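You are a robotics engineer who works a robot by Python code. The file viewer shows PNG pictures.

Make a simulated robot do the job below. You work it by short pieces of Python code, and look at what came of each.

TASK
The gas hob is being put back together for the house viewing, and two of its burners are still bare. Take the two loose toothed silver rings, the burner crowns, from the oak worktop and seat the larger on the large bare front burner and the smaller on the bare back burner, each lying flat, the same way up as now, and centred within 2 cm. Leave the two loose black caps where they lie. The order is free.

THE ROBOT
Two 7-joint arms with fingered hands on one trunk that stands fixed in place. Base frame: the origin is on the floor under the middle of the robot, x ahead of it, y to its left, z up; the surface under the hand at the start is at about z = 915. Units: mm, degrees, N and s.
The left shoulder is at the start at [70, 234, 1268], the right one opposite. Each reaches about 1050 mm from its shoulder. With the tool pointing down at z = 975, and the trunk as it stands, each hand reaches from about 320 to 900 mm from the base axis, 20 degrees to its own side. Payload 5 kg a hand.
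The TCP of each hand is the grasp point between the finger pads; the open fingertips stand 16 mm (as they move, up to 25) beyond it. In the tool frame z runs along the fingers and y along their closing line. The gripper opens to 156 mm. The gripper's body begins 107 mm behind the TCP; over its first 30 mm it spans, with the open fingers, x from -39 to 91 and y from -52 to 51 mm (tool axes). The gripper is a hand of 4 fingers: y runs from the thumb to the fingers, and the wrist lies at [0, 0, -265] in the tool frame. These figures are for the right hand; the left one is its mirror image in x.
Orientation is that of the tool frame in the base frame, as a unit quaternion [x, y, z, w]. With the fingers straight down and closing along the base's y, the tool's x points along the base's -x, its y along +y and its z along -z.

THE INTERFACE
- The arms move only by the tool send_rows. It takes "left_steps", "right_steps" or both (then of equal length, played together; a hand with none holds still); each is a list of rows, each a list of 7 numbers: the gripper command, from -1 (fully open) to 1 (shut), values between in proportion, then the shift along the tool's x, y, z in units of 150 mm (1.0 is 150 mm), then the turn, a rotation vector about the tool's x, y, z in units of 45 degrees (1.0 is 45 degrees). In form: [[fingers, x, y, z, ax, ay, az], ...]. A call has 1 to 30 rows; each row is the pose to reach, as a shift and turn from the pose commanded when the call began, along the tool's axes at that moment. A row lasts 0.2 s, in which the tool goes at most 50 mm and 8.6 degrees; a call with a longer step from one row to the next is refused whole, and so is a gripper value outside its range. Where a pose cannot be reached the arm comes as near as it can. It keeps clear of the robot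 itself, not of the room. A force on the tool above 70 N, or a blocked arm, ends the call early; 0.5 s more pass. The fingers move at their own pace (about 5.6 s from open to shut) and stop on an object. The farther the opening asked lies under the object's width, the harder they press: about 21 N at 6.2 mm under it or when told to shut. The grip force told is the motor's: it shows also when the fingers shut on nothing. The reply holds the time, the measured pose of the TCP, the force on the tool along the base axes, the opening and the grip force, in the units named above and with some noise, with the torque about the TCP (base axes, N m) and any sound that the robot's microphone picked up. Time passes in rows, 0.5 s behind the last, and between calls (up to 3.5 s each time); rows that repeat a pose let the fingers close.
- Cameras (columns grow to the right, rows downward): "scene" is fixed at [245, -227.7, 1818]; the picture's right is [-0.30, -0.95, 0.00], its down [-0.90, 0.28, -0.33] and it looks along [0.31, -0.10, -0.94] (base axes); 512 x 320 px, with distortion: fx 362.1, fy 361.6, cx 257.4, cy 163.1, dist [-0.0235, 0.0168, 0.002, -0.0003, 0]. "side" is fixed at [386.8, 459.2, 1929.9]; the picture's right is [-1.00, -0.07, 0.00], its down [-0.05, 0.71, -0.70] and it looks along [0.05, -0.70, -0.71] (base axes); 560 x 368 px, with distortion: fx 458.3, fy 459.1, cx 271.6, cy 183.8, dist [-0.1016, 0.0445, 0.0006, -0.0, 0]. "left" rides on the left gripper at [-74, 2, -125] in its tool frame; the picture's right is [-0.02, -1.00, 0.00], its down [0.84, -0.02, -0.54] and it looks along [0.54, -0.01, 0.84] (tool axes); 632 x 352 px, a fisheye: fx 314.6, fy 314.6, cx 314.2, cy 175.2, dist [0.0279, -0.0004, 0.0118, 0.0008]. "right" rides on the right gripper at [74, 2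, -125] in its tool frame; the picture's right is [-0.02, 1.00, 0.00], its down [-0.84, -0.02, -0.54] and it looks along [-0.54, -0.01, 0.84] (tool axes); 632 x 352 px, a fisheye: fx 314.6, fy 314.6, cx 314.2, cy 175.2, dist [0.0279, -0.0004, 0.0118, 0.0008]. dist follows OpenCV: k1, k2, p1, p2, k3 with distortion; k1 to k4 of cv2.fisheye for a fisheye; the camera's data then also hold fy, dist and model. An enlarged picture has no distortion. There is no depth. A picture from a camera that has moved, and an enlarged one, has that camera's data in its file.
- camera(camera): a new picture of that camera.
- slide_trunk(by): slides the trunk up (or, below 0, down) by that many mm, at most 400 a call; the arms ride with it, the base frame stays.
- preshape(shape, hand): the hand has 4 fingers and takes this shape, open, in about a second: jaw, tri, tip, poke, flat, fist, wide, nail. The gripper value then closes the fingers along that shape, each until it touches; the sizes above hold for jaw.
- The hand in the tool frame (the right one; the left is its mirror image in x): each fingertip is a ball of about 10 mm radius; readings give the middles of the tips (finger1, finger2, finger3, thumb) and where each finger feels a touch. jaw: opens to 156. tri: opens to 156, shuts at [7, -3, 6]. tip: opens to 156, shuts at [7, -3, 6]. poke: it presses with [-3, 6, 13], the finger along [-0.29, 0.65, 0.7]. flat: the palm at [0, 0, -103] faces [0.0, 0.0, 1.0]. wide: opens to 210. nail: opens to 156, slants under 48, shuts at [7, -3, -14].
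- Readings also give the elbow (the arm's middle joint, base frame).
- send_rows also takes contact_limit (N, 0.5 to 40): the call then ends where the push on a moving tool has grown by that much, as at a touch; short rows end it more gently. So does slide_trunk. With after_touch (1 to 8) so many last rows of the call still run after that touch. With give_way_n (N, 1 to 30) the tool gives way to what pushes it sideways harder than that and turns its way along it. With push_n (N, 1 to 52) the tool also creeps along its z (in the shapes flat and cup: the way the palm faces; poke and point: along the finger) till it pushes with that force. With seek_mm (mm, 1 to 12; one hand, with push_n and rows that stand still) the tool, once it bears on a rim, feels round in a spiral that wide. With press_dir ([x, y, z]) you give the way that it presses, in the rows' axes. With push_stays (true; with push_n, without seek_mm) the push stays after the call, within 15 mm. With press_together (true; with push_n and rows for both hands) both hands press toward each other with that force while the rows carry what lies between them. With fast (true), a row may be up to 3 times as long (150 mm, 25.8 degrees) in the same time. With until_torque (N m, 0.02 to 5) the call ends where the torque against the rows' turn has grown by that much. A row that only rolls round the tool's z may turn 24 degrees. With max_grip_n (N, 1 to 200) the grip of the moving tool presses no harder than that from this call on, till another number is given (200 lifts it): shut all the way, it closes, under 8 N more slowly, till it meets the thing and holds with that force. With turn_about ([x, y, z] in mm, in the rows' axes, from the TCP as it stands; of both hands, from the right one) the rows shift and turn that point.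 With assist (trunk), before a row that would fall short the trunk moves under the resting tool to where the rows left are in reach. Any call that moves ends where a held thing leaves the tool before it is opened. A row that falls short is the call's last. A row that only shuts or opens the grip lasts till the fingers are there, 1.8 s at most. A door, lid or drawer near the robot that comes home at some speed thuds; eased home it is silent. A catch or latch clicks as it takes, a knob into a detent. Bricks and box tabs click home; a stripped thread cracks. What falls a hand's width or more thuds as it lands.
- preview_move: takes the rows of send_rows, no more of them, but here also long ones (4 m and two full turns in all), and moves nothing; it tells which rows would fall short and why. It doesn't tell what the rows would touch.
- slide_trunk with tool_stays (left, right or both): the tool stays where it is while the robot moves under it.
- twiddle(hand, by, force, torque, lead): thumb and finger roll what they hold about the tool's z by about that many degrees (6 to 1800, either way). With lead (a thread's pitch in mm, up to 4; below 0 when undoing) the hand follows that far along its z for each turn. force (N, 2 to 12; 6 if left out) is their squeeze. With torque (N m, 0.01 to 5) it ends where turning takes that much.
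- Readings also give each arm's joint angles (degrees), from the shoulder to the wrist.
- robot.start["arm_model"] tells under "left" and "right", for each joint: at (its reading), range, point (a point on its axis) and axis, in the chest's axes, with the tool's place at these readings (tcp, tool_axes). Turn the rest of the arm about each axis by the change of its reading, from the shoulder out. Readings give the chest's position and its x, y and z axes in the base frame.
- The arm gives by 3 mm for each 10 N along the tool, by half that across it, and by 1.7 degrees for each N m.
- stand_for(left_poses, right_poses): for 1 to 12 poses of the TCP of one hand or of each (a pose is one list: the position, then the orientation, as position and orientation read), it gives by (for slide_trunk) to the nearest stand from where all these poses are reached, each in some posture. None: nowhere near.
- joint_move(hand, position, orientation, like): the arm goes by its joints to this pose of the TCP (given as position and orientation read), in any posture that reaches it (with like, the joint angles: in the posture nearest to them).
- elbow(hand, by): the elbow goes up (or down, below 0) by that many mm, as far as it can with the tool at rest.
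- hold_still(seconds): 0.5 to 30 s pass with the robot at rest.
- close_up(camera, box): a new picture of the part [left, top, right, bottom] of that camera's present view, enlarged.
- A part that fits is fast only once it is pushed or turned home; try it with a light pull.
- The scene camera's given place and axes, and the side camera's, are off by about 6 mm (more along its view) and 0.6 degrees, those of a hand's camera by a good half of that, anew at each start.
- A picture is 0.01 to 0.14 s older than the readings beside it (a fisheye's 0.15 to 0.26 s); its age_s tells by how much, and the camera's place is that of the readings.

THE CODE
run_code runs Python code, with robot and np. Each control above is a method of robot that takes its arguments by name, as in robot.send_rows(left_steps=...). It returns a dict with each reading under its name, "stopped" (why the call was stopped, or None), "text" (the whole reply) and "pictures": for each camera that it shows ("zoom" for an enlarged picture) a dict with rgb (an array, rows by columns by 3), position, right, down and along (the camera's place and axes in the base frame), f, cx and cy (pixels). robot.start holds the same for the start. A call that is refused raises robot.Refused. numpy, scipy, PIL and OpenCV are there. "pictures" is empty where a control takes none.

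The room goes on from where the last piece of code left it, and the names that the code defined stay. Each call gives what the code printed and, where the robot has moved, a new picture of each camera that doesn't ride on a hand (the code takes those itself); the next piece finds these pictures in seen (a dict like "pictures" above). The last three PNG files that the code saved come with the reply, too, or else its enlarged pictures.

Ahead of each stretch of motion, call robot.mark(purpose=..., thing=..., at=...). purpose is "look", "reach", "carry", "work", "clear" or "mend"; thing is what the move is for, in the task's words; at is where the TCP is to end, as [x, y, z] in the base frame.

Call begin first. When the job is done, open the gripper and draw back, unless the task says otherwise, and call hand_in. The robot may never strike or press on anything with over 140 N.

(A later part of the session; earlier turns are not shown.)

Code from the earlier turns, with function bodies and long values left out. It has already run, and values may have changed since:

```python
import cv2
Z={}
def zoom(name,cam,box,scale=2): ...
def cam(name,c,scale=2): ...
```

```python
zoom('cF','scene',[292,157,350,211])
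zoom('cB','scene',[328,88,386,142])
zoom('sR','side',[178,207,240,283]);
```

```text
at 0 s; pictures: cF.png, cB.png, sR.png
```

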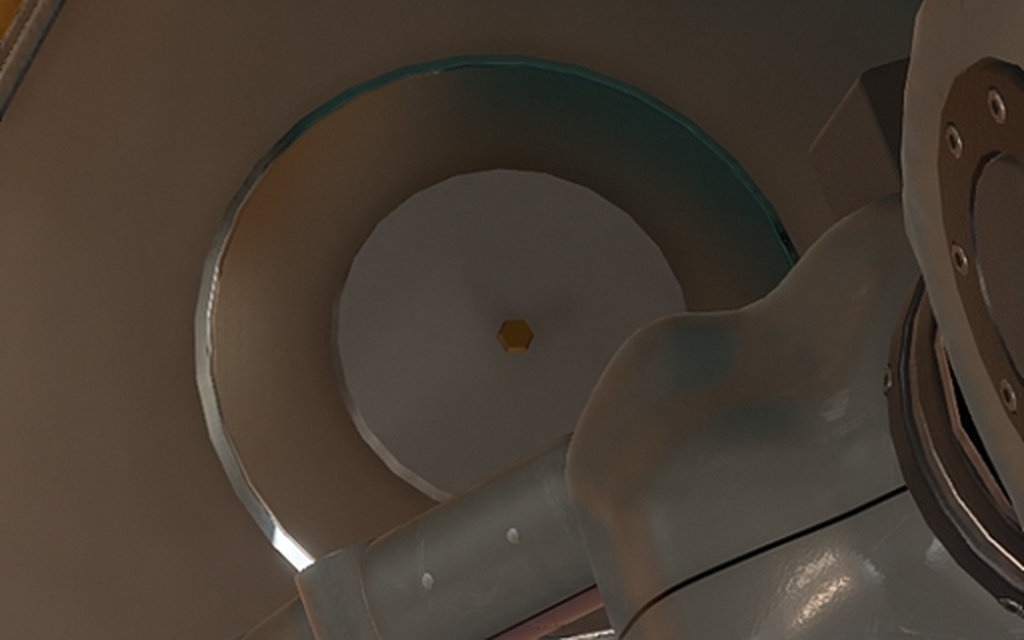

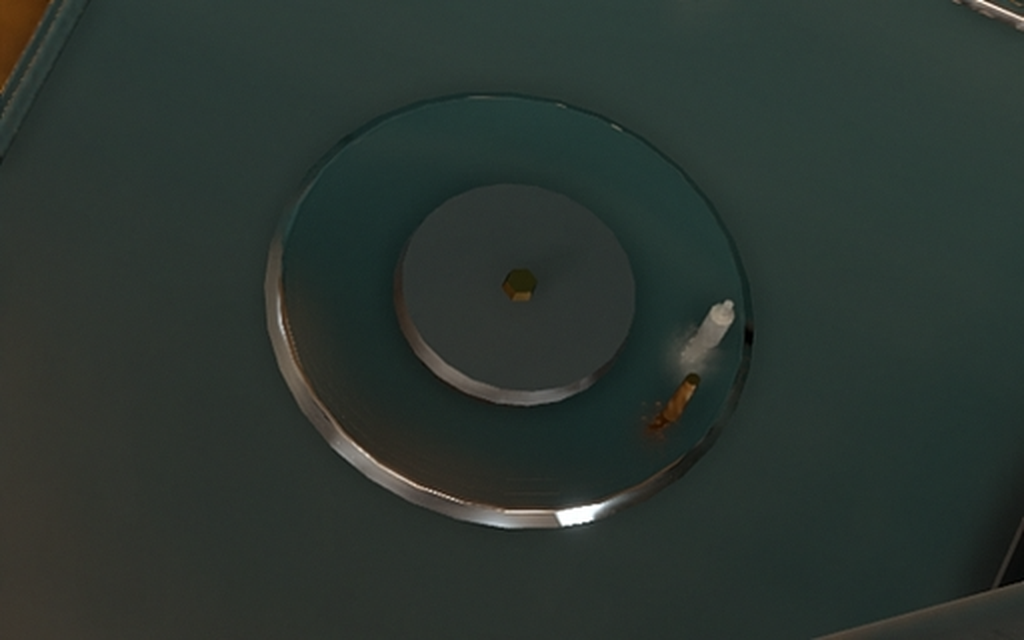

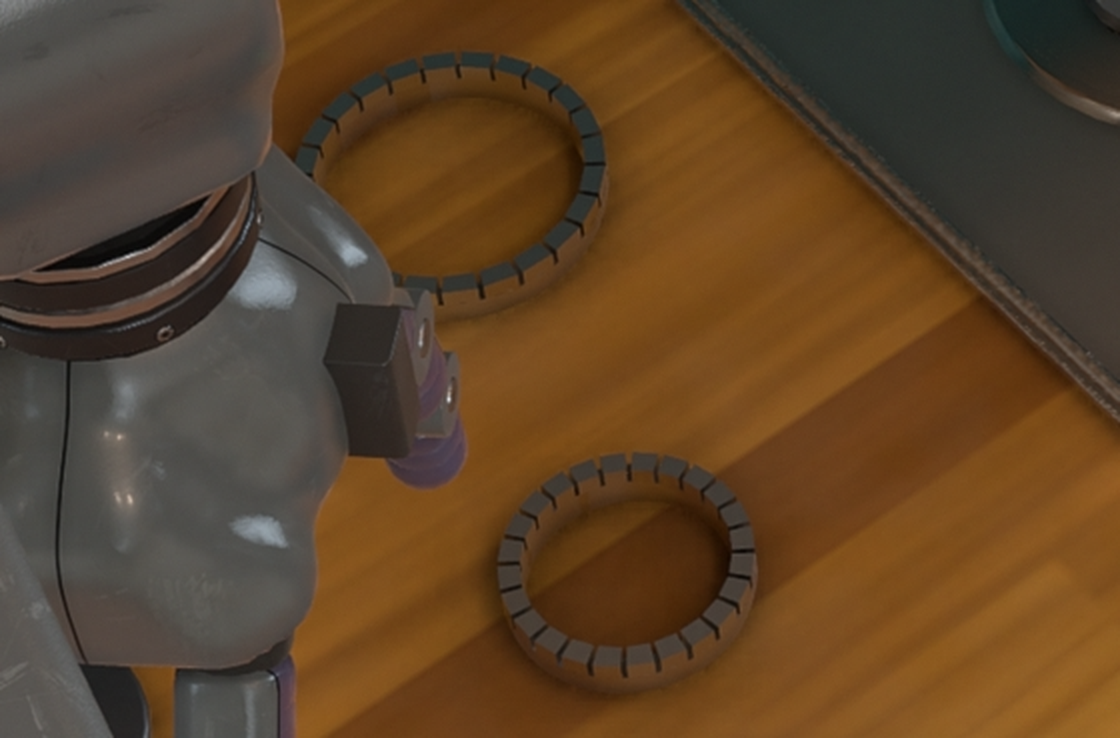

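```python
from scipy.optimize import least_squares
from scipy.spatial.transform import Rotation as Rot
for k,p in Z.items(): print(k,{a:(np.round(b,3).tolist() if hasattr(b,'shape') else b) for a,b in p.items() if a not in('rgb',)},p['rgb'].shape)
def ray(p,u,v,s=2):
    u=(u+.5)/s-.5; v=(v+.5)/s-.5
    d=p['right']*(u-p['cx'])/p['f']+p['down']*(v-p['cy'])/p['f']+p['along']
    return np.array(p['position']),d/np.linalg.norm(d)
def onz(p,u,v,z):
    o,d=ray(p,u,v); return o+d*(z-o[2])/d[2]
def tri(obs):
    A=np.zeros((3,3));b=np.zeros(3);R=[]
    for n,u,v in obs:
        o,d=ray(Z[n],u,v);M=np.eye(3)-np.outer(d,d);A+=M;b+=M@o;R.append((M,o))
    x=np.linalg.solve(A,b);return x,[round(float(np.linalg.norm(M@(x-o))),1) for M,o in R]
PT={'jF':[('rF',635,727),('sF',519,309),('cF',515,334)],
'jB':[('rB',607,694),('sB',551,332),('cB',521,280)],
'wF':[('rF',212,547),('sF',682,121)],'bF':[('rF',329,423),('sF',756,177)],
'wB':[('rB',224,622),('sB',687,177),('cB',729,303)],'bB':[('rB',311,535),('sB',755,228),('cB',693,379)]}
for k,o in PT.items(): print(k,tri(o))
CI={
'Lo':{'cL':[(492,110),(548,116),(648,166),(713,255),(721,305),(701,413),(608,498),(502,518),(392,496),(302,418),(273,318),(282,265),(340,175),(437,119)],
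 'rR':[(72,715),(96,774),(165,822),(250,837),(342,820),(416,775),(459,711),(452,674),(412,614),(332,583),(282,578),(180,596),(102,650)],
 'lR':[(980,389),(1062,429),(1080,470),(1079,520),(1031,625),(942,718),(838,783),(740,806),(655,779),(634,708),(653,610),(740,501),(855,419)],
 'sR':[(476,52),(548,72),(596,117),(606,178),(571,243),(502,282),(460,290),(400,61),(335,100),(303,153)]},
'Li':{'cL':[(493,137),(590,163),(666,219),(691,306),(676,401),(594,474),(501,490),(405,472),(327,405),(303,316),(330,228),(398,166)],
 'rR':[(98,715),(116,765),(177,809),(252,821),(332,806),(398,767),(433,712),(396,630),(327,601),(281,597),(188,613),(121,661)],
 'lR':[(965,420),(1035,451),(1049,527),(1012,617),(934,705),(835,767),(745,783),(683,760),(660,702),(678,614),(755,516),(858,441)]},
'So':{'cS':[(497,156),(583,175),(650,236),(674,314),(656,399),(583,471),(497,492),(408,473),(342,412),(319,328),(341,247),(409,181)],
 'rR':[(728,480),(738,538),(785,574),(857,589),(937,574),(1010,531),(1028,395),(968,357),(925,351),(838,373),(765,420)],
 'lR':[(243,764),(305,787),(333,833),(167,778),(104,829),(69,888),(69,953),(104,994),(163,1011)],
 'sR':[(645,452),(704,470),(743,508),(755,564),(723,617),(672,656),(608,666),(543,645),(503,603),(500,550),(531,497),(583,463)]},
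'Si':{'cS':[(497,186),(568,201),(622,250),(643,317),(627,386),(569,445),(497,462),(425,447),(369,396),(350,327),(369,261),(424,207)],
 'rR':[(756,480),(764,528),(803,558),(862,569),(928,556),(988,521),(1006,408),(957,379),(922,375),(850,393),(787,432)],
 'sR':[(643,472),(691,487),(724,518),(731,565),(707,606),(665,636),(610,646),(558,628),(526,594),(523,551),(548,508),(591,481)]},
'dF':{'rF':[(620,438),(775,473),(890,567),(941,690),(905,833),(795,930),(650,966),(500,940),(380,850),(332,715),(360,583),(470,474)],
 'sF':[(520,182),(620,205),(695,270),(709,320),(680,397),(580,455),(520,461),(420,440),(350,382),(332,320),(365,240),(440,196)],
 'cF':[(500,169),(590,190),(660,250),(686,310),(412,195),(354,260),(338,345),(358,420),(415,477)]},
'dB':{'rB':[(590,530),(720,565),(810,645),(825,700),(780,785),(650,817),(520,790),(425,715),(402,645),(440,565),(510,536)],
 'sB':[(555,252),(650,279),(692,340),(660,401),(560,435),(460,414),(416,350),(455,282)],
 'cB':[(515,183),(595,213),(635,290),(605,360),(525,391),(440,360),(402,285),(435,211)]},
}
def fitc(P):
    A=np.c_[2*P[:,:2],np.ones(len(P))];s=np.linalg.lstsq(A,(P[:,:2]**2).sum(1),rcond=None)[0]
    r=np.sqrt(s[2]+s[0]**2+s[1]**2);return s[:2].round(1),round(2*r,1),np.std(np.linalg.norm(P[:,:2]-s[:2],axis=1)).round(2)
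for k,d in CI.items():
    for n,pts in d.items():
        print(k,n,fitc(np.array([onz(Z[n],u,v,930) for u,v in pts])))
```

```text
sb {'position': [386.8, 459.2, 1929.9], 'right': [-0.998, -0.069, 0.0], 'down': [-0.049, 0.712, -0.7], 'along': [0.048, -0.699, -0.714], 'f': 1687.2, 'cx': 322.8, 'cy': 180.0, 'age_s': 0.052} (369, 560, 3)
L0 {'position': [694.1, -36.1, 1231.2], 'right': [0.023, -1.0, -0.001], 'down': [-0.838, -0.02, 0.544], 'along': [-0.544, -0.012, -0.839], 'f': 314.6, 'cx': 314.2, 'cy': 175.2, 'fy': 314.6, 'dist': [0.028, -0.0, 0.012, 0.001], 'model': 'fisheye', 'age_s': 0.238} (352, 632, 3)
R0 {'position': [249.3, -423.7, 1259.8], 'right': [0.023, 1.0, -0.0], 'down': [0.839, -0.019, 0.544], 'along': [0.544, -0.013, -0.839], 'f': 314.6, 'cx': 314.2, 'cy': 175.2, 'fy': 314.6, 'dist': [0.028, -0.0, 0.012, 0.001], 'model': 'fisheye', 'age_s': 0.216} (352, 632, 3)
rF {'position': [249.3, -423.7, 1259.8], 'right': [0.023, 1.0, -0.0], 'down': [0.839, -0.019, 0.544], 'along': [0.544, -0.013, -0.839], 'f': 1534.2, 'cx': 402.2, 'cy': 445.1, 'age_s': 0.216} (632, 632, 3)
rB {'position': [249.3, -423.7, 1259.8], 'right': [0.023, 1.0, -0.0], 'down': [0.839, -0.019, 0.544], 'along': [0.544, -0.013, -0.839], 'f': 1844.3, 'cx': 1014.2, 'cy': -132.4, 'age_s': 0.216} (632, 632, 3)
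rR {'position': [249.3, -423.7, 1259.8], 'right': [0.023, 1.0, -0.0], 'down': [0.839, -0.019, 0.544], 'along': [0.544, -0.013, -0.839], 'f': 1047.1, 'cx': -53.0, 'cy': 31.4, 'age_s': 0.216} (632, 632, 3)
sA {'position': [386.8, 459.2, 1929.9], 'right': [-0.998, -0.069, 0.0], 'down': [-0.049, 0.712, -0.7], 'along': [0.048, -0.699, -0.714], 'f': 3741.5, 'cx': 190.4, 'cy': 603.6, 'age_s': 0.052} (369, 560, 3)
sF {'position': [386.8, 459.2, 1929.9], 'right': [-0.998, -0.069, 0.0], 'down': [-0.049, 0.712, -0.7], 'along': [0.048, -0.699, -0.714], 'f': 3386.1, 'cx': 236.2, 'cy': 28.0, 'age_s': 0.052} (369, 560, 3)
sB {'position': [386.8, 459.2, 1929.9], 'right': [-0.998, -0.069, 0.0], 'down': [-0.049, 0.712, -0.7], 'along': [0.048, -0.699, -0.714], 'f': 3748.7, 'cx': 641.6, 'cy': 359.1, 'age_s': 0.052} (369, 560, 3)
cL {'position': [245.0, -227.7, 1818.0], 'right': [-0.298, -0.954, 0.0], 'down': [-0.902, 0.282, -0.328], 'along': [0.313, -0.098, -0.945], 'f': 2404.3, 'cx': 245.1, 'cy': 420.1, 'age_s': 0.034} (320, 512, 3)
cS {'position': [245.0, -227.7, 1818.0], 'right': [-0.298, -0.954, 0.0], 'down': [-0.902, 0.282, -0.328], 'along': [0.313, -0.098, -0.945], 'f': 2408.5, 'cx': 511.6, 'cy': 174.1, 'age_s': 0.034} (320, 512, 3)
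lR {'position': [694.1, -36.1, 1231.2], 'right': [0.023, -1.0, -0.001], 'down': [-0.838, -0.02, 0.544], 'along': [-0.544, -0.012, -0.839], 'f': 595.1, 'cx': -229.1, 'cy': 573.9, 'age_s': 0.238} (632, 632, 3)
cF {'position': [245.0, -227.7, 1818.0], 'right': [-0.298, -0.954, 0.0], 'down': [-0.902, 0.282, -0.328], 'along': [0.313, -0.098, -0.945], 'f': 2141.3, 'cx': -120.8, 'cy': 36.4, 'age_s': 0.034} (320, 512, 3)
cB {'position': [245.0, -227.7, 1818.0], 'right': [-0.298, -0.954, 0.0], 'down': [-0.902, 0.282, -0.328], 'along': [0.313, -0.098, -0.945], 'f': 2125.0, 'cx': -330.7, 'cy': 444.2, 'age_s': 0.034} (320, 512, 3)
sR {'position': [386.8, 459.2, 1929.9], 'right': [-0.998, -0.069, 0.0], 'down': [-0.049, 0.712, -0.7], 'along': [0.048, -0.699, -0.714], 'f': 2207.8, 'cx': 583.5, 'cy': -111.9, 'age_s': 0.052} (369, 560, 3)
jF (array([ 437.92477645, -452.85551965,  928.4814058 ]), [3.7, 2.7, 5.7])
jB (array([ 604.69811913, -620.73614262,  928.05236781]), [5.9, 2.3, 7.8])
wF (array([ 409.62059918, -497.16950511,  936.61829113]), [0.5, 0.5])
bF (array([ 393.8948483 , -481.63330009,  937.52644086]), [0.6, 0.6])
wB (array([ 582.59413327, -661.16102585,  934.90274603]), [6.1, 2.4, 8.1])
bB (array([ 566.77005316, -645.17500251,  936.22951507]), [5.9, 2.3, 7.9])
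Lo cL (array([ 647.2, -355.2]), np.float64(91.5), np.float64(0.41))
Lo rR (array([ 646.8, -346.1]), np.float64(89.9), np.float64(0.44))
Lo lR (array([ 654.2, -341. ]), np.float64(89.4), np.float64(0.47))
Lo sR (array([ 651.6, -345. ]), np.float64(90.8), np.float64(0.59))
Li cL (array([ 647. , -355.2]), np.float64(79.5), np.float64(0.55))
Li rR (array([ 646.8, -346. ]), np.float64(78.3), np.float64(0.25))
Li lR (array([ 654.3, -341.3]), np.float64(78.2), np.float64(0.28))
So cS (array([ 575.3, -223.1]), np.float64(69.7), np.float64(0.2))
So rR (array([ 573.7, -217.2]), np.float64(68.7), np.float64(0.68))
So lR (array([ 583. , -211.7]), np.float64(68.3), np.float64(0.28))
So sR (array([ 579.8, -214.6]), np.float64(68.8), np.float64(0.41))
Si cS (array([ 575.2, -223. ]), np.float64(57.4), np.float64(0.16))
Si rR (array([ 573.7, -217.2]), np.float64(56.4), np.float64(0.33))
Si sR (array([ 579.7, -214.5]), np.float64(56.2), np.float64(0.3))
dF rF (array([ 437. , -449.2]), np.float64(75.2), np.float64(0.29))
dF sF (array([ 439.8, -447. ]), np.float64(75.1), np.float64(0.15))
dF cF (array([ 433.4, -456.6]), np.float64(76.4), np.float64(0.26))
dB rB (array([ 602.1, -612.6]), np.float64(53.0), np.float64(0.2))
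dB sB (array([ 604.4, -612.8]), np.float64(53.6), np.float64(0.51))
dB cB (array([ 599.2, -625.9]), np.float64(53.9), np.float64(0.37))
at 0 s; pictures: none, as the robot has not moved
```

```python
CAM={n:{'r':'right','l':'left','s':'side','c':'scene'}[n[0]] for n in Z if n[0] in 'rlsc'}
CI['Lb']={'cL':[(500,543),(420,530),(360,500),(600,523),(660,484)],'rR':[(280,532),(200,543),(130,575),(360,546),(410,577)],'lR':[(597,690),(612,605),(660,535),(740,460),(820,413)]}
CI['Sb']={'cS':[(500,510),(440,500),(570,499),(630,460),(668,400)],'rR':[(900,313),(820,328),(750,373),(712,445),(970,325)],'sR':[(625,694),(570,683),(690,678),(735,640)]}
cams=['right','left','side','scene']
def cray(n,u,v,cp):
    p=Z[n];B=np.c_[p['right'],p['down'],p['along']]
    u=(np.asarray(u,float)+.5)/2-.5; v=(np.asarray(v,float)+.5)/2-.5
    dc=np.stack([(u-p['cx'])/p['f'],(v-p['cy'])/p['f'],np.ones_like(u)],-1)
    c=cp[CAM[n]]
    d=dc@Rot.from_rotvec(np.radians(c[3:])).as_matrix().T@B.T
    return p['position']+B@c[:3],d/np.linalg.norm(d,axis=-1,keepdims=True)
def bundle(verbose=True):
    pk=list(PT)
    g0=dict(Lx=650,Ly=-345,Sx=578,Sy=-215,zt=930,zb=915,Lo=45,Li=39,So=34,Si=28,zd=926,dF=37.5,dB=26.5)
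    gk=list(g0)
    x0=np.r_[np.zeros(24),list(g0.values()),np.concatenate([tri(PT[k])[0] for k in pk])]
    def un(x):
        cp={c:x[6*i:6*i+6] for i,c in enumerate(cams)};g=dict(zip(gk,x[24:24+len(gk)]));P=dict(zip(pk,x[24+len(gk):].reshape(-1,3)));return cp,g,P
    def res(x):
        cp,g,P=un(x);r=[]
        for c in cams:
            s=.55 if c in('left','right') else 1
            r+=list(cp[c]/(s*np.array([3.5,3.5,6,.35,.35,.35])))
        r.append((g['zb']-915)/2)
        for k in pk:
            for n,u,v in PT[k]:
                o,d=cray(n,u,v,cp);e=P[k]-o;r+=list((e-d*(e@d))/.3)
        for k,dd in CI.items():
            if k[0]=='d':c=P['j'+k[1]][:2];z=g['zd'];R=g[k]
            else:
                c=np.array([g[k[0]+'x'],g[k[0]+'y']]);z=g['zb'] if k[1]=='b' else g['zt'];R=g[k[0]+'o'] if k[1]=='b' else g[k]
            for n,pts in dd.items():
                pts=np.array(pts);o,d=cray(n,pts[:,0],pts[:,1],cp);Q=o+d*((z-o[2])/d[:,2])[:,None]
                r+=list((np.linalg.norm(Q[:,:2]-c,axis=1)-R)/.5)
        return np.array(r)
    s=least_squares(res,x0,loss='soft_l1');cp,g,P=un(s.x)
    sd=np.sqrt(np.diag(np.linalg.inv(s.jac.T@s.jac)));_,gs,Ps=un(sd)
    if verbose:
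        print('rms',np.sqrt(np.mean(s.fun**2)))
        for c in cams:print(c,cp[c].round(2))
        print({k:(round(float(v),1),round(float(gs[k]),1)) for k,v in g.items()})
        for k in P:print(k,P[k].round(1),Ps[k].round(1))
    return cp,g,P
cp,g,P=bundle()
def rawray(p,u,v):
    K=np.array([[p['f'],0,p['cx']],[0,p['fy'],p['cy']],[0,0,1]])
    a=np.array([[[u,v]]],float)
    x=(cv2.fisheye.undistortPoints(a,K,p['dist']) if p['model']=='fisheye' else cv2.undistortPoints(a,K,p['dist']))[0,0]
    d=p['right']*x[0]+p['down']*x[1]+p['along'];return p['position'],d/np.linalg.norm(d)
def rawz(p,u,v,z):
    o,d=rawray(p,u,v);return (o+d*(z-o[2])/d[2]).round(0)
sc=robot.start['pictures']['scene'];sd=robot.start['pictures']['side']
print('wall',rawz(sc,222,0,915),rawz(sc,500,117,915))
print('front',rawz(sc,100,163,915),rawz(sc,380,315,915))
print('panel',rawz(sc,180,0,915),rawz(sc,115,85,915))
print('caps',rawz(sc,219,74,922),rawz(sc,181,117,922))
for z in(1350,1400,1450,1500):print('cab',rawz(sd,197,68,z),rawz(sd,0,155,z))
```

```text
rms 0.8060675503865632
right [ 1.29  1.45 -0.93  0.2  -0.25  0.32]
left [ 1.01  1.62  0.24 -0.29  0.05 -0.03]
side [ 1.35  1.45 -2.47  0.06  0.01 -0.12]
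scene [ 1.21 -2.87  6.5  -0.16 -0.56 -0.29]
{'Lx': (650.8, 2.3), 'Ly': (-347.0, 2.1), 'Sx': (578.4, 2.2), 'Sy': (-215.9, 1.8), 'zt': (926.7, 2.0), 'zb': (913.4, 2.1), 'Lo': (45.4, 0.2), 'Li': (39.6, 0.2), 'So': (34.7, 0.2), 'Si': (28.4, 0.2), 'zd': (927.2, 2.1), 'dF': (37.8, 0.2), 'dB': (26.8, 0.2)}
jF [ 438.3 -449.5  930.1] [2.2 2.1 2.1]
jB [ 603.9 -615.9  930. ] [2.5 2.8 2.1]
wF [ 408.2 -496.9  937.7] [2.2 2.3 2.2]
bF [ 392.5 -481.2  938.7] [2.2 2.2 2.2]
wB [ 581.8 -655.8  937.2] [2.5 3.  2.2]
bB [ 566.1 -640.   938.6] [2.5 2.9 2.2]
wall [1099. -378.  915.] [  473. -1008.   915.]
front [670.  77. 915.] [ 105. -481.  915.]
panel [1139. -251.  915.] [894.  -2. 915.]
caps [ 834. -296.  922.] [ 733. -160.  922.]
cab [ 630. -482. 1350.] [ 961. -151. 1350.]
cab [ 609. -401. 1400.] [ 912.  -98. 1400.]
cab [ 588. -319. 1450.] [ 862.  -46. 1450.]
cab [ 567. -238. 1500.] [ 813.    7. 1500.]
at 0 s; pictures: none, as the robot has not moved
```

```python
R0=Rot.from_quat([0,1,0,0])
def RY(a):return Rot.from_euler('z',a,degrees=True)*R0
cmd={'p':np.array([323.8,-425.9,1134.9]),'R':RY(0)}
def G(gap):return float(np.clip(1-2*gap/156,-1,1))
def rows(poses,c=None):
    c=c or cmd;Ri=c['R'].inv()
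    return [[float(gv)]+list(map(float,Ri.apply(np.array(p)-c['p'])/150))+list(map(float,np.degrees((Ri*R).as_rotvec())/45)) for p,R,gv in poses]
def show(r):
    for k in('stopped','time','right_position','right_orientation','right_contact_force','right_moment','right_finger_gap','right_grip_force','right_fingertips','right_joint angles','right_elbow','left_position','chest position'):print(k,r.get(k))
    ex=[k for k in r if k not in robot.start]
    for k in ex:print(k,r[k])
def go(poses,**kw):
    r=robot.send_rows(right_steps=rows(poses),**kw)
    if not r['stopped']:cmd['p']=np.array(poses[-1][0],float);cmd['R']=poses[-1][1]
    show(r);return r
def ss(t):t=np.clip(t,0,1);return t*t*(3-2*t)
def bez(ps,t):
    ps=[np.array(p,float) for p in ps]
    while len(ps)>1:ps=[a+(b-a)*t for a,b in zip(ps,ps[1:])]
    return ps[0]
def path(ps,n):
    T=np.linspace(0,1,400);Q=np.array([bez(ps,t) for t in T]);L=np.r_[0,np.cumsum(np.linalg.norm(np.diff(Q,axis=0),axis=1))]
    return [np.array([np.interp(ss(i/n)*L[-1],L,Q[:,k]) for k in range(3)]) for i in range(1,n+1)]
def meas(n=8):
    rs=[robot.camera(camera='right') for _ in range(n)]
    return rs
r=robot.camera(camera='right');print(r.keys())
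N=13
pp=path([cmd['p'],[420,-400,1000],[650.8,-347,1035],[650.8,-347,975]],N)
poses=[(p,RY(45*ss((i+1)/N)),G(102)) for i,p in enumerate(pp)]
print(np.round(pp))
print(robot.preview_move(right_steps=rows(poses))['text'])
allp=[(p,RY(45),0) for p in ([651,-347,975],[651,-347,938],[651,-347,990],[438,-449,990],[438,-449,945],[438,-449,990],[578,-216,990],[578,-216,938],[578,-216,990],[604,-616,990],[604,-616,945])]
print(robot.preview_move(right_steps=rows(poses+allp))['text'])
```

```text
dict_keys(['stopped', 'text', 'taken', 'pictures'])
[[ 328. -425. 1130.]
 [ 339. -422. 1116.]
 [ 359. -417. 1097.]
 [ 386. -410. 1077.]
 [ 421. -401. 1059.]
 [ 460. -392. 1044.]
 [ 502. -382. 1032.]
 [ 543. -372. 1023.]
 [ 581. -363. 1015.]
 [ 614. -355. 1006.]
 [ 639. -350.  995.]
 [ 650. -347.  981.]
 [ 651. -347.  975.]]
every row is in reach
right fingertips at the last pose, as now bent (base frame): [[574.0, -300.0, 970.0], [605.0, -269.0, 970.0], [728.0, -392.0, 970.0], [697.0, -423.0, 970.0]]
every row is in reach
right fingertips at the last pose, as now bent (base frame): [[527.0, -569.0, 940.0], [558.0, -538.0, 940.0], [681.0, -661.0, 940.0], [650.0, -692.0, 940.0]]
at 0 s; pictures: scene, side
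```

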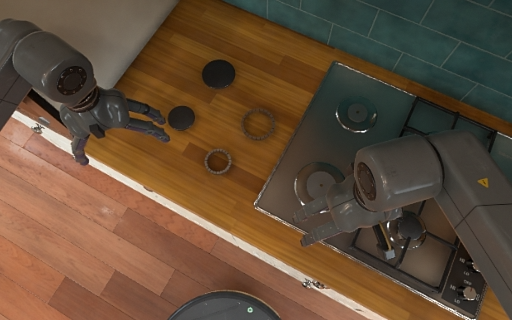

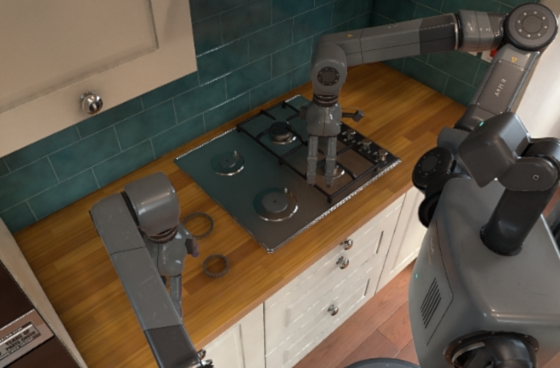

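```python
robot.mark(purpose='reach',thing='larger burner crown',at=[651,-347,938])
r=go(poses);print(r['text'])
cam('R1','right');
```

```text
stopped None
time 3.4
right_position [651.6, -344.9, 976.0]
right_orientation [-0.381, 0.925, 0.001, -0.002]
right_contact_force [0.1, -0.1, 0.0]
right_moment [-0.01, -0.02, 0.0]
right_finger_gap 99.7
right_grip_force 0.1
right_fingertips [[21.6, 60.0, 7.1], [-22.2, 59.8, 6.8], [-22.0, -60.2, 6.8], [22.7, -60.8, 5.4]]
right_joint angles [-49.6, 134.6, 24.6, 83.1, -55.2, 64.1, 58.3]
right_elbow [285.0, -471.8, 1409.8]
left_position [620.4, -37.9, 1106.5]
chest position [-0.5, 0.7, 1266.9]
right joints allow a turn about the tool's z of [120.0, -230.0]
time: 3.4
left_position: [620.4, -37.9, 1106.5]
left_orientation: [0.001, 1.0, 0.0, 0.001]
left_contact_force: [0.0, -0.3, -0.2]
left_moment: [-0.02, 0.01, 0.01]
left_finger_gap: 155.8
left_grip_force: 0.2
left_shape: jaw
left_fingertips: [[-22.3, 87.9, 5.8], [21.6, 88.0, 6.7], [22.4, -87.6, 5.1], [-22.8, -88.6, 5.9]]
left_joint angles: [86.9, 18.4, -71.6, 74.5, -97.7, 106.0, -35.4]
left_elbow: [412.6, 312.4, 1259.0]
right_position: [651.6, -344.9, 976.0]
right_orientation: [-0.381, 0.925, 0.001, -0.002]
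right_contact_force: [0.1, -0.1, 0.0]
right_moment: [-0.01, -0.02, 0.0]
right_finger_gap: 99.7
right_grip_force: 0.1
right_shape: jaw
right_fingertips: [[21.6, 60.0, 7.1], [-22.2, 59.8, 6.8], [-22.0, -60.2, 6.8], [22.7, -60.8, 5.4]]
right_joint angles: [-49.6, 134.6, 24.6, 83.1, -55.2, 64.1, 58.3]
right_elbow: [285.0, -471.8, 1409.8]
right joints allow a turn about the tool's z of: [120.0, -230.0]
trunk travel left (down, up): [-653.0, 287.0]
chest position: [-0.5, 0.7, 1266.9]
chest axes: [[1.0, 0.0001, 0.0001], [-0.0001, 1.0, 0.0002], [-0.0001, -0.0002, 1.0]]
at 3 s; pictures: scene, side, R1.png
```

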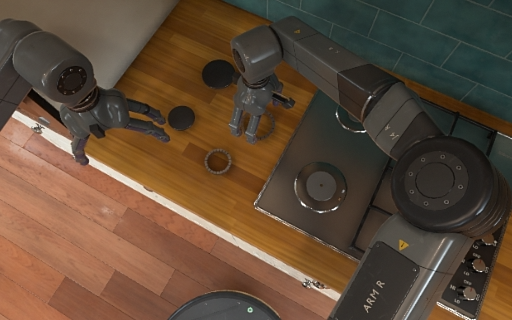

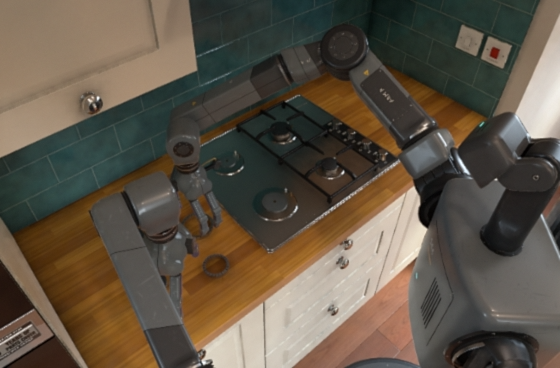

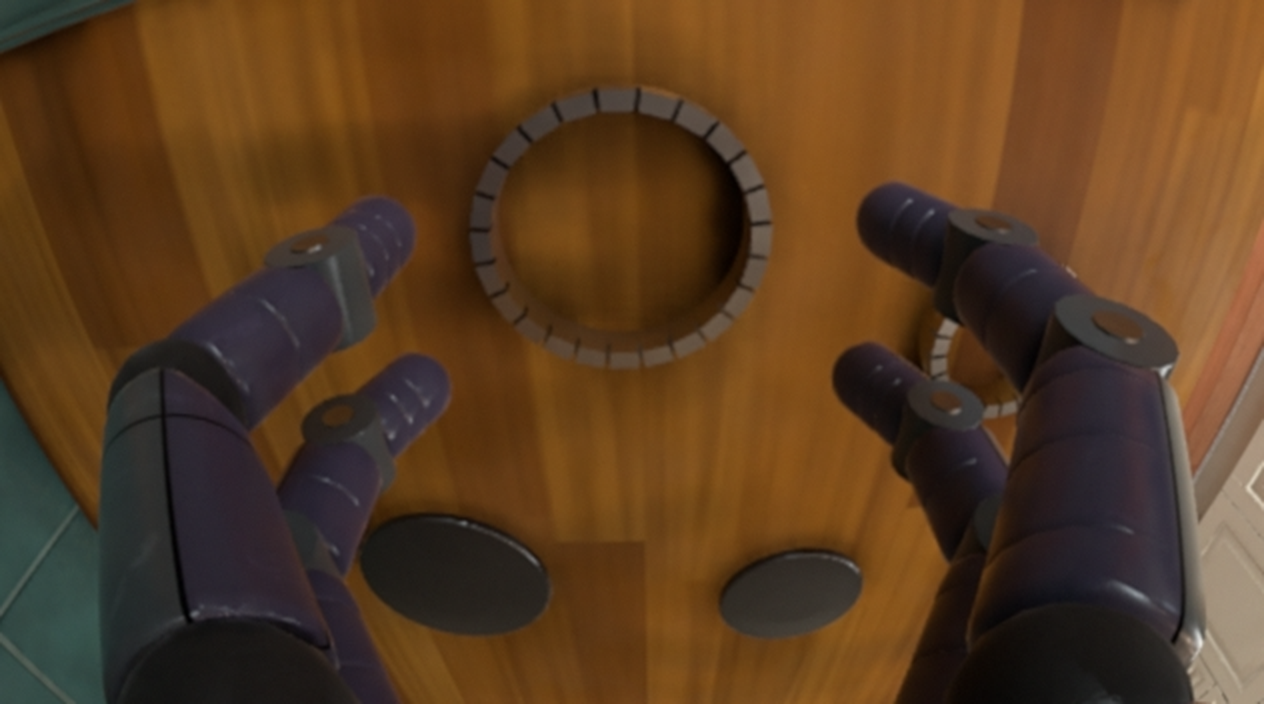

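```python
zoom('rL1','right',[225,30,395,200]);
zoom('rT1','right',[150,60,490,260]);
zoom('cF1','scene',[292,157,350,215])
for n in('R1','rL1','rT1'):print({a:(np.round(b,4).tolist() if hasattr(b,'shape') else b) for a,b in Z[n].items() if a!='rgb'})
```

```text
{'position': [598.0, -397.7, 1100.2], 'right': [-0.6889, 0.7248, 0.0018], 'down': [0.6103, 0.5787, 0.541], 'along': [0.3911, 0.3737, -0.8411], 'f': 314.6, 'cx': 314.2, 'cy': 175.2, 'fy': 314.6, 'dist': [0.0279, -0.0004, 0.0118, 0.0008], 'model': 'fisheye', 'age_s': 0.224}
{'position': [598.0, -397.7, 1100.2], 'right': [-0.6889, 0.7248, 0.0018], 'down': [0.6103, 0.5787, 0.541], 'along': [0.3911, 0.3737, -0.8411], 'f': 1066.0, 'cx': 332.3, 'cy': 543.2, 'age_s': 0.224}
{'position': [598.0, -397.7, 1100.2], 'right': [-0.6889, 0.7248, 0.0018], 'down': [0.6103, 0.5787, 0.541], 'along': [0.3911, 0.3737, -0.8411], 'f': 507.6, 'cx': 302.8, 'cy': 346.0, 'age_s': 0.224}
at 3 s; pictures: rL1.png, rT1.png, cF1.png
```

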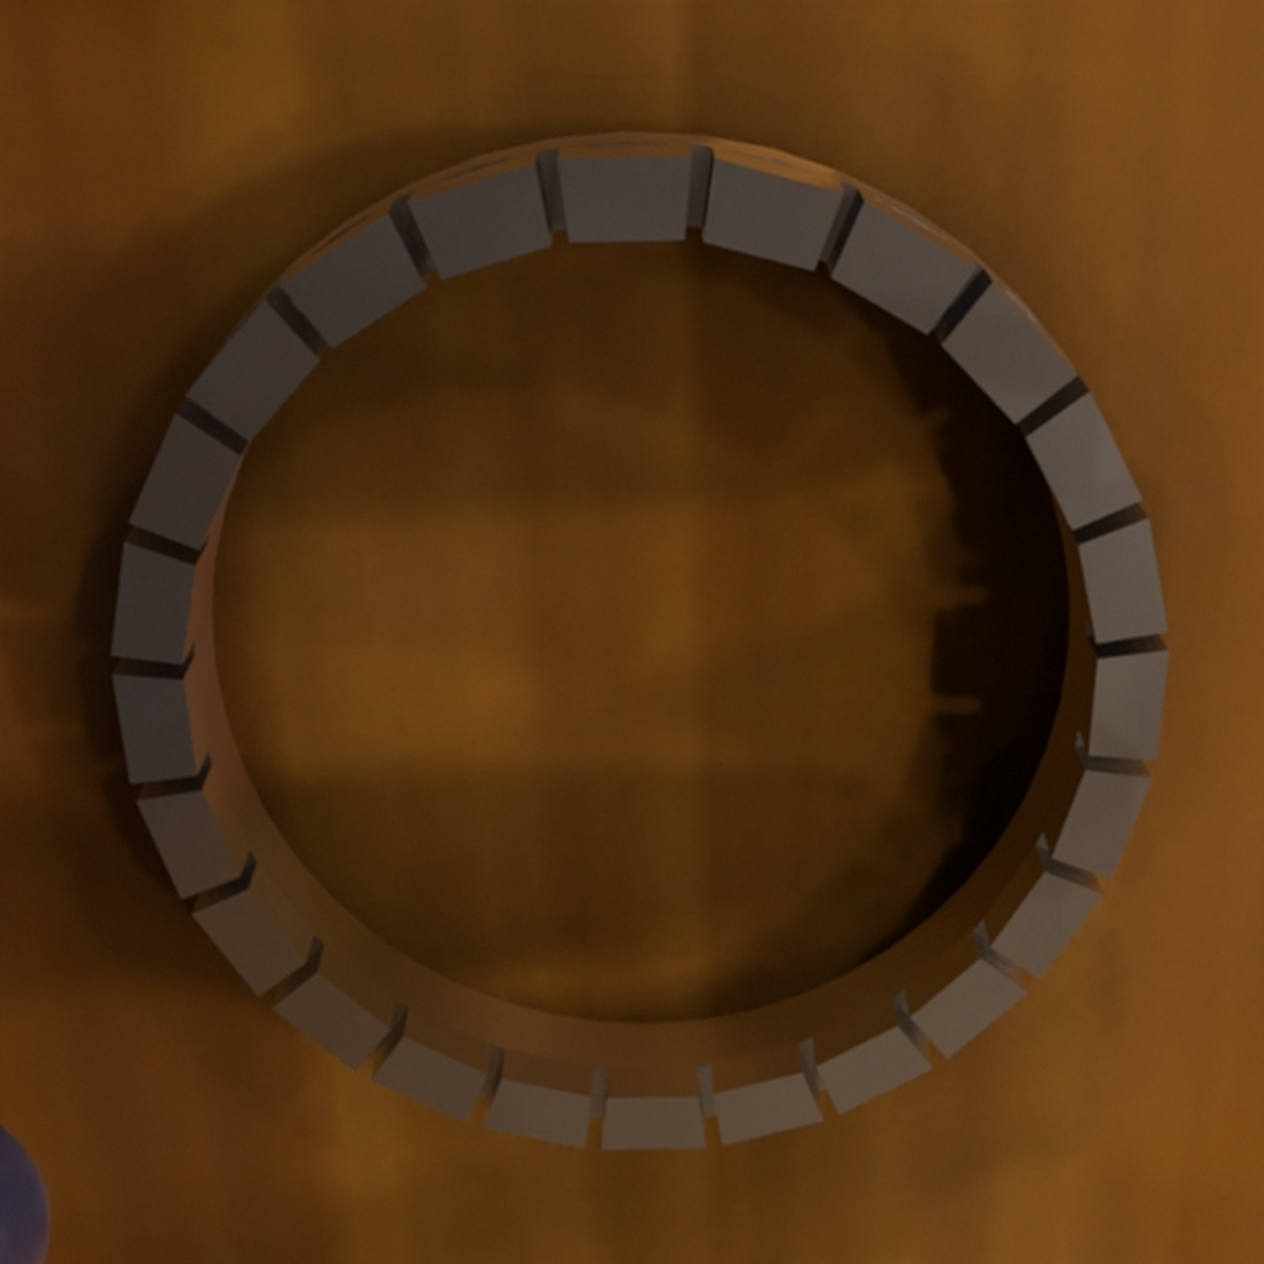

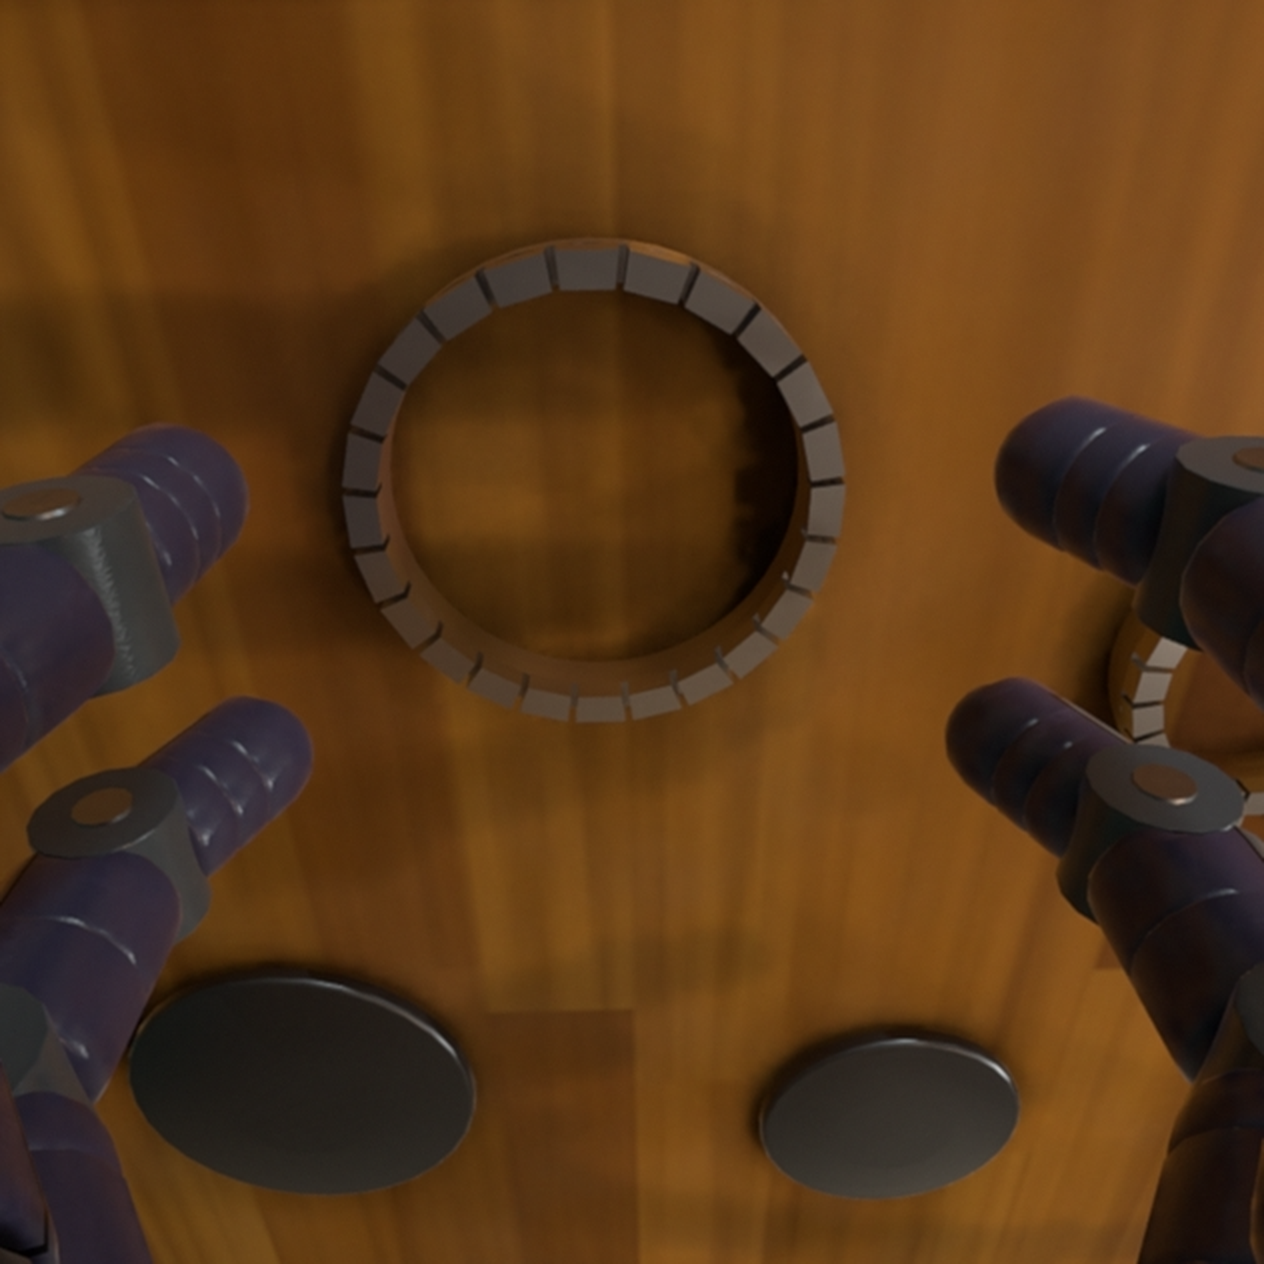

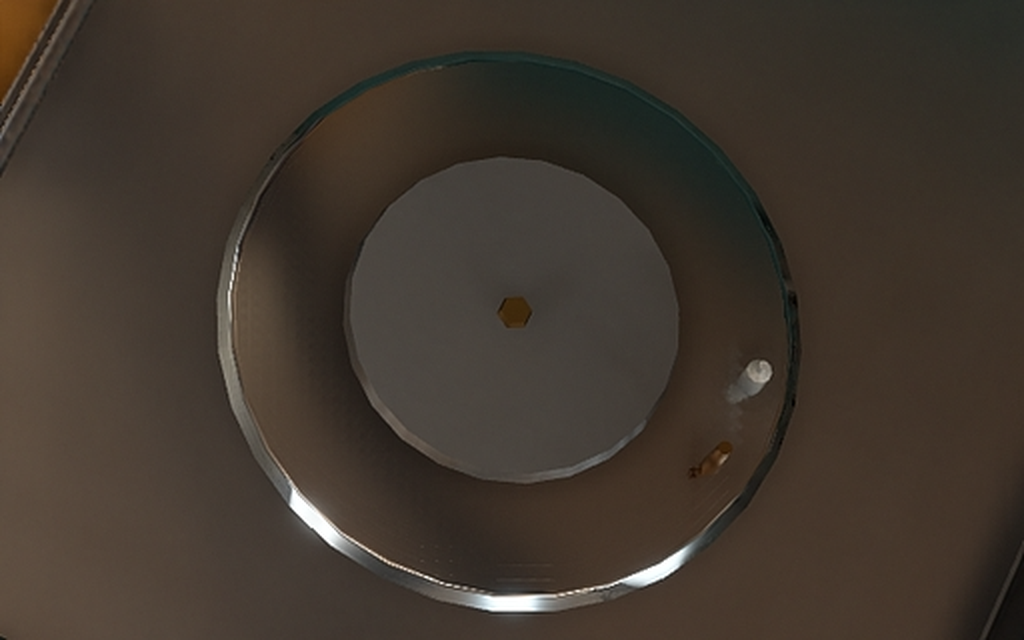

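```python
CAM.update(rL1='right',rT1='right',cF1='scene')
CI['Lo']['rL1']=[(625,158),(777,175),(916,235),(1035,330),(1115,446),(1158,574),(1162,705),(1131,826),(1071,935),(987,1025),(885,1090),(773,1132),(654,1149),(535,1138),(422,1100),(316,1039),(227,955),(161,849),(122,728),(119,599),(153,468),(228,348),(336,252),(472,185)]
CI['Li']['rL1']=[(627,241),(759,256),(880,304),(979,384),(1049,481),(1087,592),(1093,705),(1069,815),(1019,911),(946,992),(860,1051),(761,1086),(653,1097),(544,1090),(439,1058),(346,1003),(270,928),(219,833),(191,726),(189,614),(221,499),(284,398),(377,319),(496,261)]
PT['jF'].append(('cF1',515,311));PT['wF'].append(('cF1',765,370));PT['bF'].append(('cF1',725,449))
cp,g,P=bundle()
def proj(n,X,cp):
    p=Z[n];B=np.c_[p['right'],p['down'],p['along']];c=cp[CAM[n]]
    e=(np.atleast_2d(X)-(p['position']+B@c[:3]))@B@Rot.from_rotvec(np.radians(c[3:])).as_matrix()
    return np.c_[e[:,0]/e[:,2]*p['f']+p['cx'],e[:,1]/e[:,2]*p['f']+p['cy']]*2+.5
Rm=Rot.from_quat(r['right_orientation']);tp=np.array(r['right_position'])+Rm.apply([[22,60,6.4],[-22,60,6.4],[-22,-60,6.4],[22,-60,6.4]])
print(proj('rT1',tp,cp).round(0),proj('rT1',tp,{'right':np.zeros(6)}).round(0))
for z in(911,913,915):
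    print(z,fitc(np.array([(lambda o,d:o+d*(z-o[2])/d[2])(*cray('rL1',u,v,cp)) for u,v in[(213,620),(240,770),(330,910),(480,996),(650,1022),(830,978),(960,888),(1050,730),(1069,600)]])))
```

```text
rms 0.7743583956114349
right [ 3.08  1.75  0.08  0.11 -0.27  0.38]
left [ 0.07  1.01 -0.33 -0.23  0.04 -0.02]
side [ 0.77  1.04 -2.87  0.   -0.01 -0.04]
scene [ 0.62 -3.07  7.33 -0.13 -0.62 -0.24]
{'Lx': (651.8, 1.4), 'Ly': (-345.7, 1.4), 'Sx': (579.5, 1.1), 'Sy': (-214.7, 1.0), 'zt': (927.0, 1.7), 'zb': (913.7, 1.8), 'Lo': (45.3, 0.2), 'Li': (39.6, 0.2), 'So': (34.7, 0.1), 'Si': (28.4, 0.1), 'zd': (927.3, 1.9), 'dF': (37.8, 0.2), 'dB': (26.8, 0.1)}
jF [ 439.3 -447.9  930.2] [1.4 1.5 1.9]
jB [ 604.7 -614.3  930.2] [1.8 2.2 1.9]
wF [ 409.  -495.   937.9] [1.5 1.7 2. ]
bF [ 393.6 -479.4  938.9] [1.5 1.7 2. ]
wB [ 582.6 -654.1  937.3] [1.9 2.3 2. ]
bB [ 566.9 -638.3  938.7] [1.9 2.3 1.9]
[[1034.  480.]
 [ 979.  744.]
 [ 230.  761.]
 [ 156.  504.]] [[1053.  494.]
 [ 993.  755.]
 [ 243.  768.]
 [ 174.  512.]]
911 (array([ 652.6, -345.6]), np.float64(80.1), np.float64(0.39))
913 (array([ 652. , -346.1]), np.float64(79.3), np.float64(0.38))
915 (array([ 651.5, -346.6]), np.float64(78.5), np.float64(0.38))
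at 3 s; pictures: none, as the robot has not moved
```

```python
tips={0:[(1075,397),(1035,412),(1006,437),(995,470),(1003,505),(1025,530)],1:[(1015,677),(980,688),(955,710),(946,738),(953,763),(970,783)],2:[(245,696),(280,703),(305,725),(313,752),(303,780),(290,795)],3:[(165,423),(205,432),(235,458),(248,495),(242,525),(228,547)]}
TL=np.array([[22,59.8,6.4],[-22,59.8,6.4],[-22,-60.2,6.4],[22,-60.2,6.4]])
tp=np.array(r['right_position'])+Rm.apply(TL)
def res(x):
    c={'right':x[:6]};o_=list(x[:6]/np.array([2.5,2.5,3.3,.2,.2,.2]))+[(x[6]-10)/.5]
    for i,pts in tips.items():
        for u,v in pts:
            o,d=cray('rT1',u,v,c);e=tp[i]-o;o_.append((np.linalg.norm(e-d*(e@d))-x[6])/.4)
    return o_
s=least_squares(res,np.r_[np.zeros(6),10]);print(s.x.round(2),np.round(s.fun[7:]*.4,1))
cpT={'right':s.x[:6]}
def circ3(n,pts,R,cpx,x0):
    pts=np.array(pts);o,d=cray(n,pts[:,0],pts[:,1],cpx)
    f=lambda x:np.linalg.norm((o+d*((x[2]-o[2])/d[:,2])[:,None])[:,:2]-x[:2],axis=1)-R
    s=least_squares(f,x0);return s.x.round(1),s.fun.std().round(2)
print(circ3('rL1',CI['Lo']['rL1'],45.3,cpT,[650,-345,927]),circ3('rL1',CI['Lo']['rL1'],45.3,cp,[650,-345,927]),r['right_position'])
```

```text
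[-1.26  2.22  2.02 -0.11 -0.18  0.27  9.28] [ 0.1 -0.2  0.2  0.2  0.   0.1  0.4 -0.3 -0.2  0.  -0.1 -0.2  0.   0.1
  0.4  0.5 -0.  -0.2 -0.1 -0.3 -0.4 -0.3 -0.3  0.1]
(array([ 656.1, -347.3,  926.1]), np.float64(0.1)) (array([ 651.7, -345.8,  927.1]), np.float64(0.09)) [651.6, -344.9, 976.0]
at 3 s; pictures: none, as the robot has not moved
```

```python
R45=RY(45)
zs=[962,948,938,935,933.5]+list(np.arange(932.5,925,-1))
poses=[([653.5,-347.7,zs[0]],R45,G(102))]+[([655,-348,z],R45,G(102)) for z in zs[1:]]
r=go(poses,contact_limit=2.5)
cam('R2','right');
```

```text
stopped stopped in row 13 (right hand): the force on the tool changed by as much as was asked; the commanded pose now lies on the row's line, as far along as the tool got
time 7.7
right_position [654.3, -347.4, 927.5]
right_orientation [-0.381, 0.925, 0.0, -0.001]
right_contact_force [-0.1, 0.9, 0.8]
right_moment [0.03, 0.05, -0.01]
right_finger_gap 101.6
right_grip_force 0.1
right_fingertips [[21.6, 60.0, 7.1], [-22.2, 59.8, 6.8], [-22.1, -60.9, 5.6], [21.7, -59.5, 6.5]]
right_joint angles [-55.6, 135.2, 25.6, 81.3, -56.0, 59.8, 58.2]
right_elbow [300.9, -470.7, 1391.3]
left_position [620.6, -37.8, 1106.2]
chest position [-0.1, -0.4, 1267.4]
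right_touch [None, [-23.3, 63.0, 18.0], None, None]
right joints allow a turn about the tool's z of [120.0, -230.0]
stopped in row 13 (right hand) the force on the tool changed by as much as was asked; the commanded pose now lies on the row's line, as far along as the tool got
at 8 s; pictures: scene, side, R2.png
```

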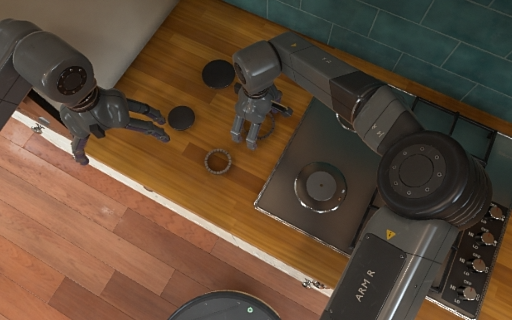

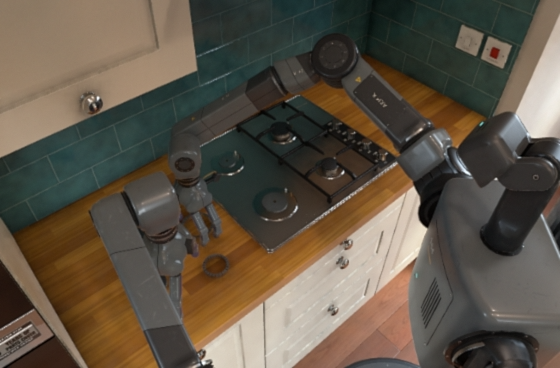

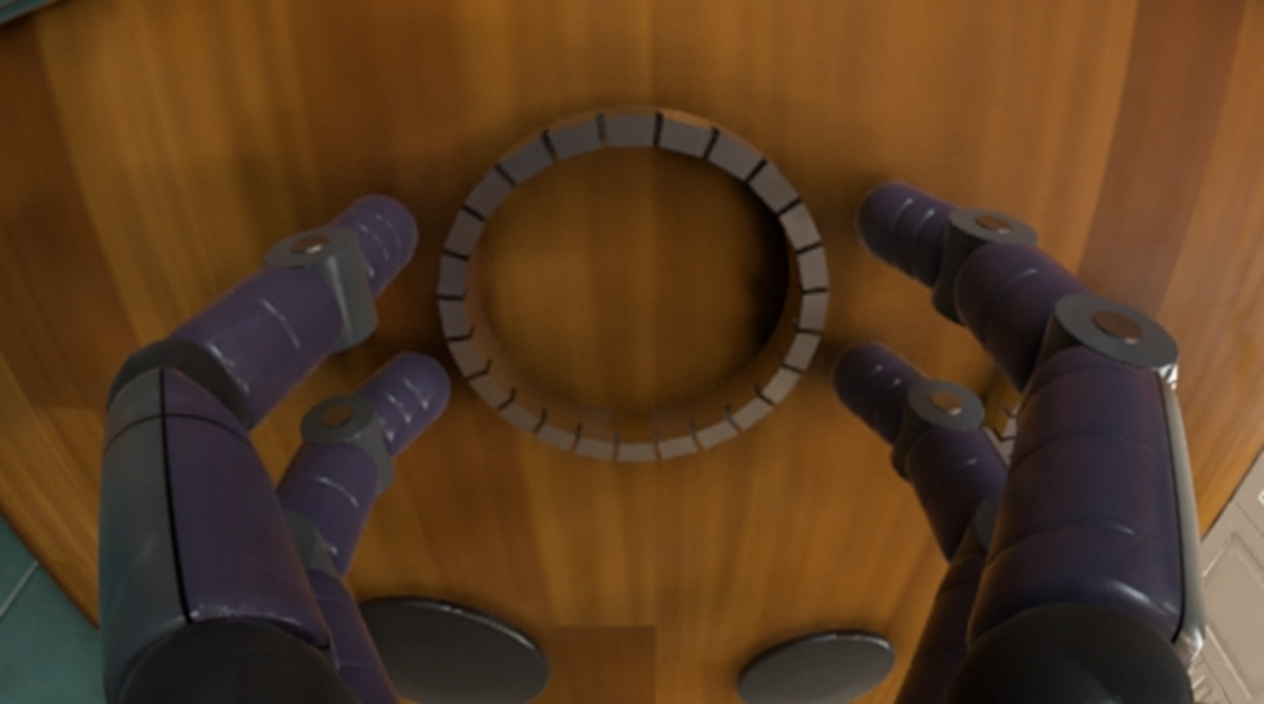

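```python
cmd['p']=np.array([655,-348,927.3])
r=go([([655.3,-348.3,927.8],R45,1.0)]*2,max_grip_n=10)
cam('R3','right');
```

```text
stopped None
time 9.9
right_position [654.6, -347.7, 927.8]
right_orientation [-0.381, 0.925, 0.0, -0.001]
right_contact_force [-0.8, 0.6, -0.1]
right_moment [0.0, -0.01, -0.01]
right_finger_gap 78.4
right_grip_force 10.0
right_fingertips [[21.9, 46.0, 6.0], [-21.2, 46.0, 6.7], [-21.8, -48.6, 6.3], [21.8, -51.6, 5.7]]
right_joint angles [-55.6, 135.2, 25.6, 81.2, -55.9, 59.9, 58.2]
right_elbow [300.9, -470.7, 1391.3]
left_position [620.7, -37.9, 1106.2]
chest position [-0.0, -0.5, 1267.4]
right_touch [[19.9, 38.4, 4.8], [-20.1, 39.0, 5.2], [-20.6, -43.0, 7.0], [19.9, -42.9, 5.4]]
right joints allow a turn about the tool's z of [120.0, -230.0]
at 10 s; pictures: scene, side, R3.png
```

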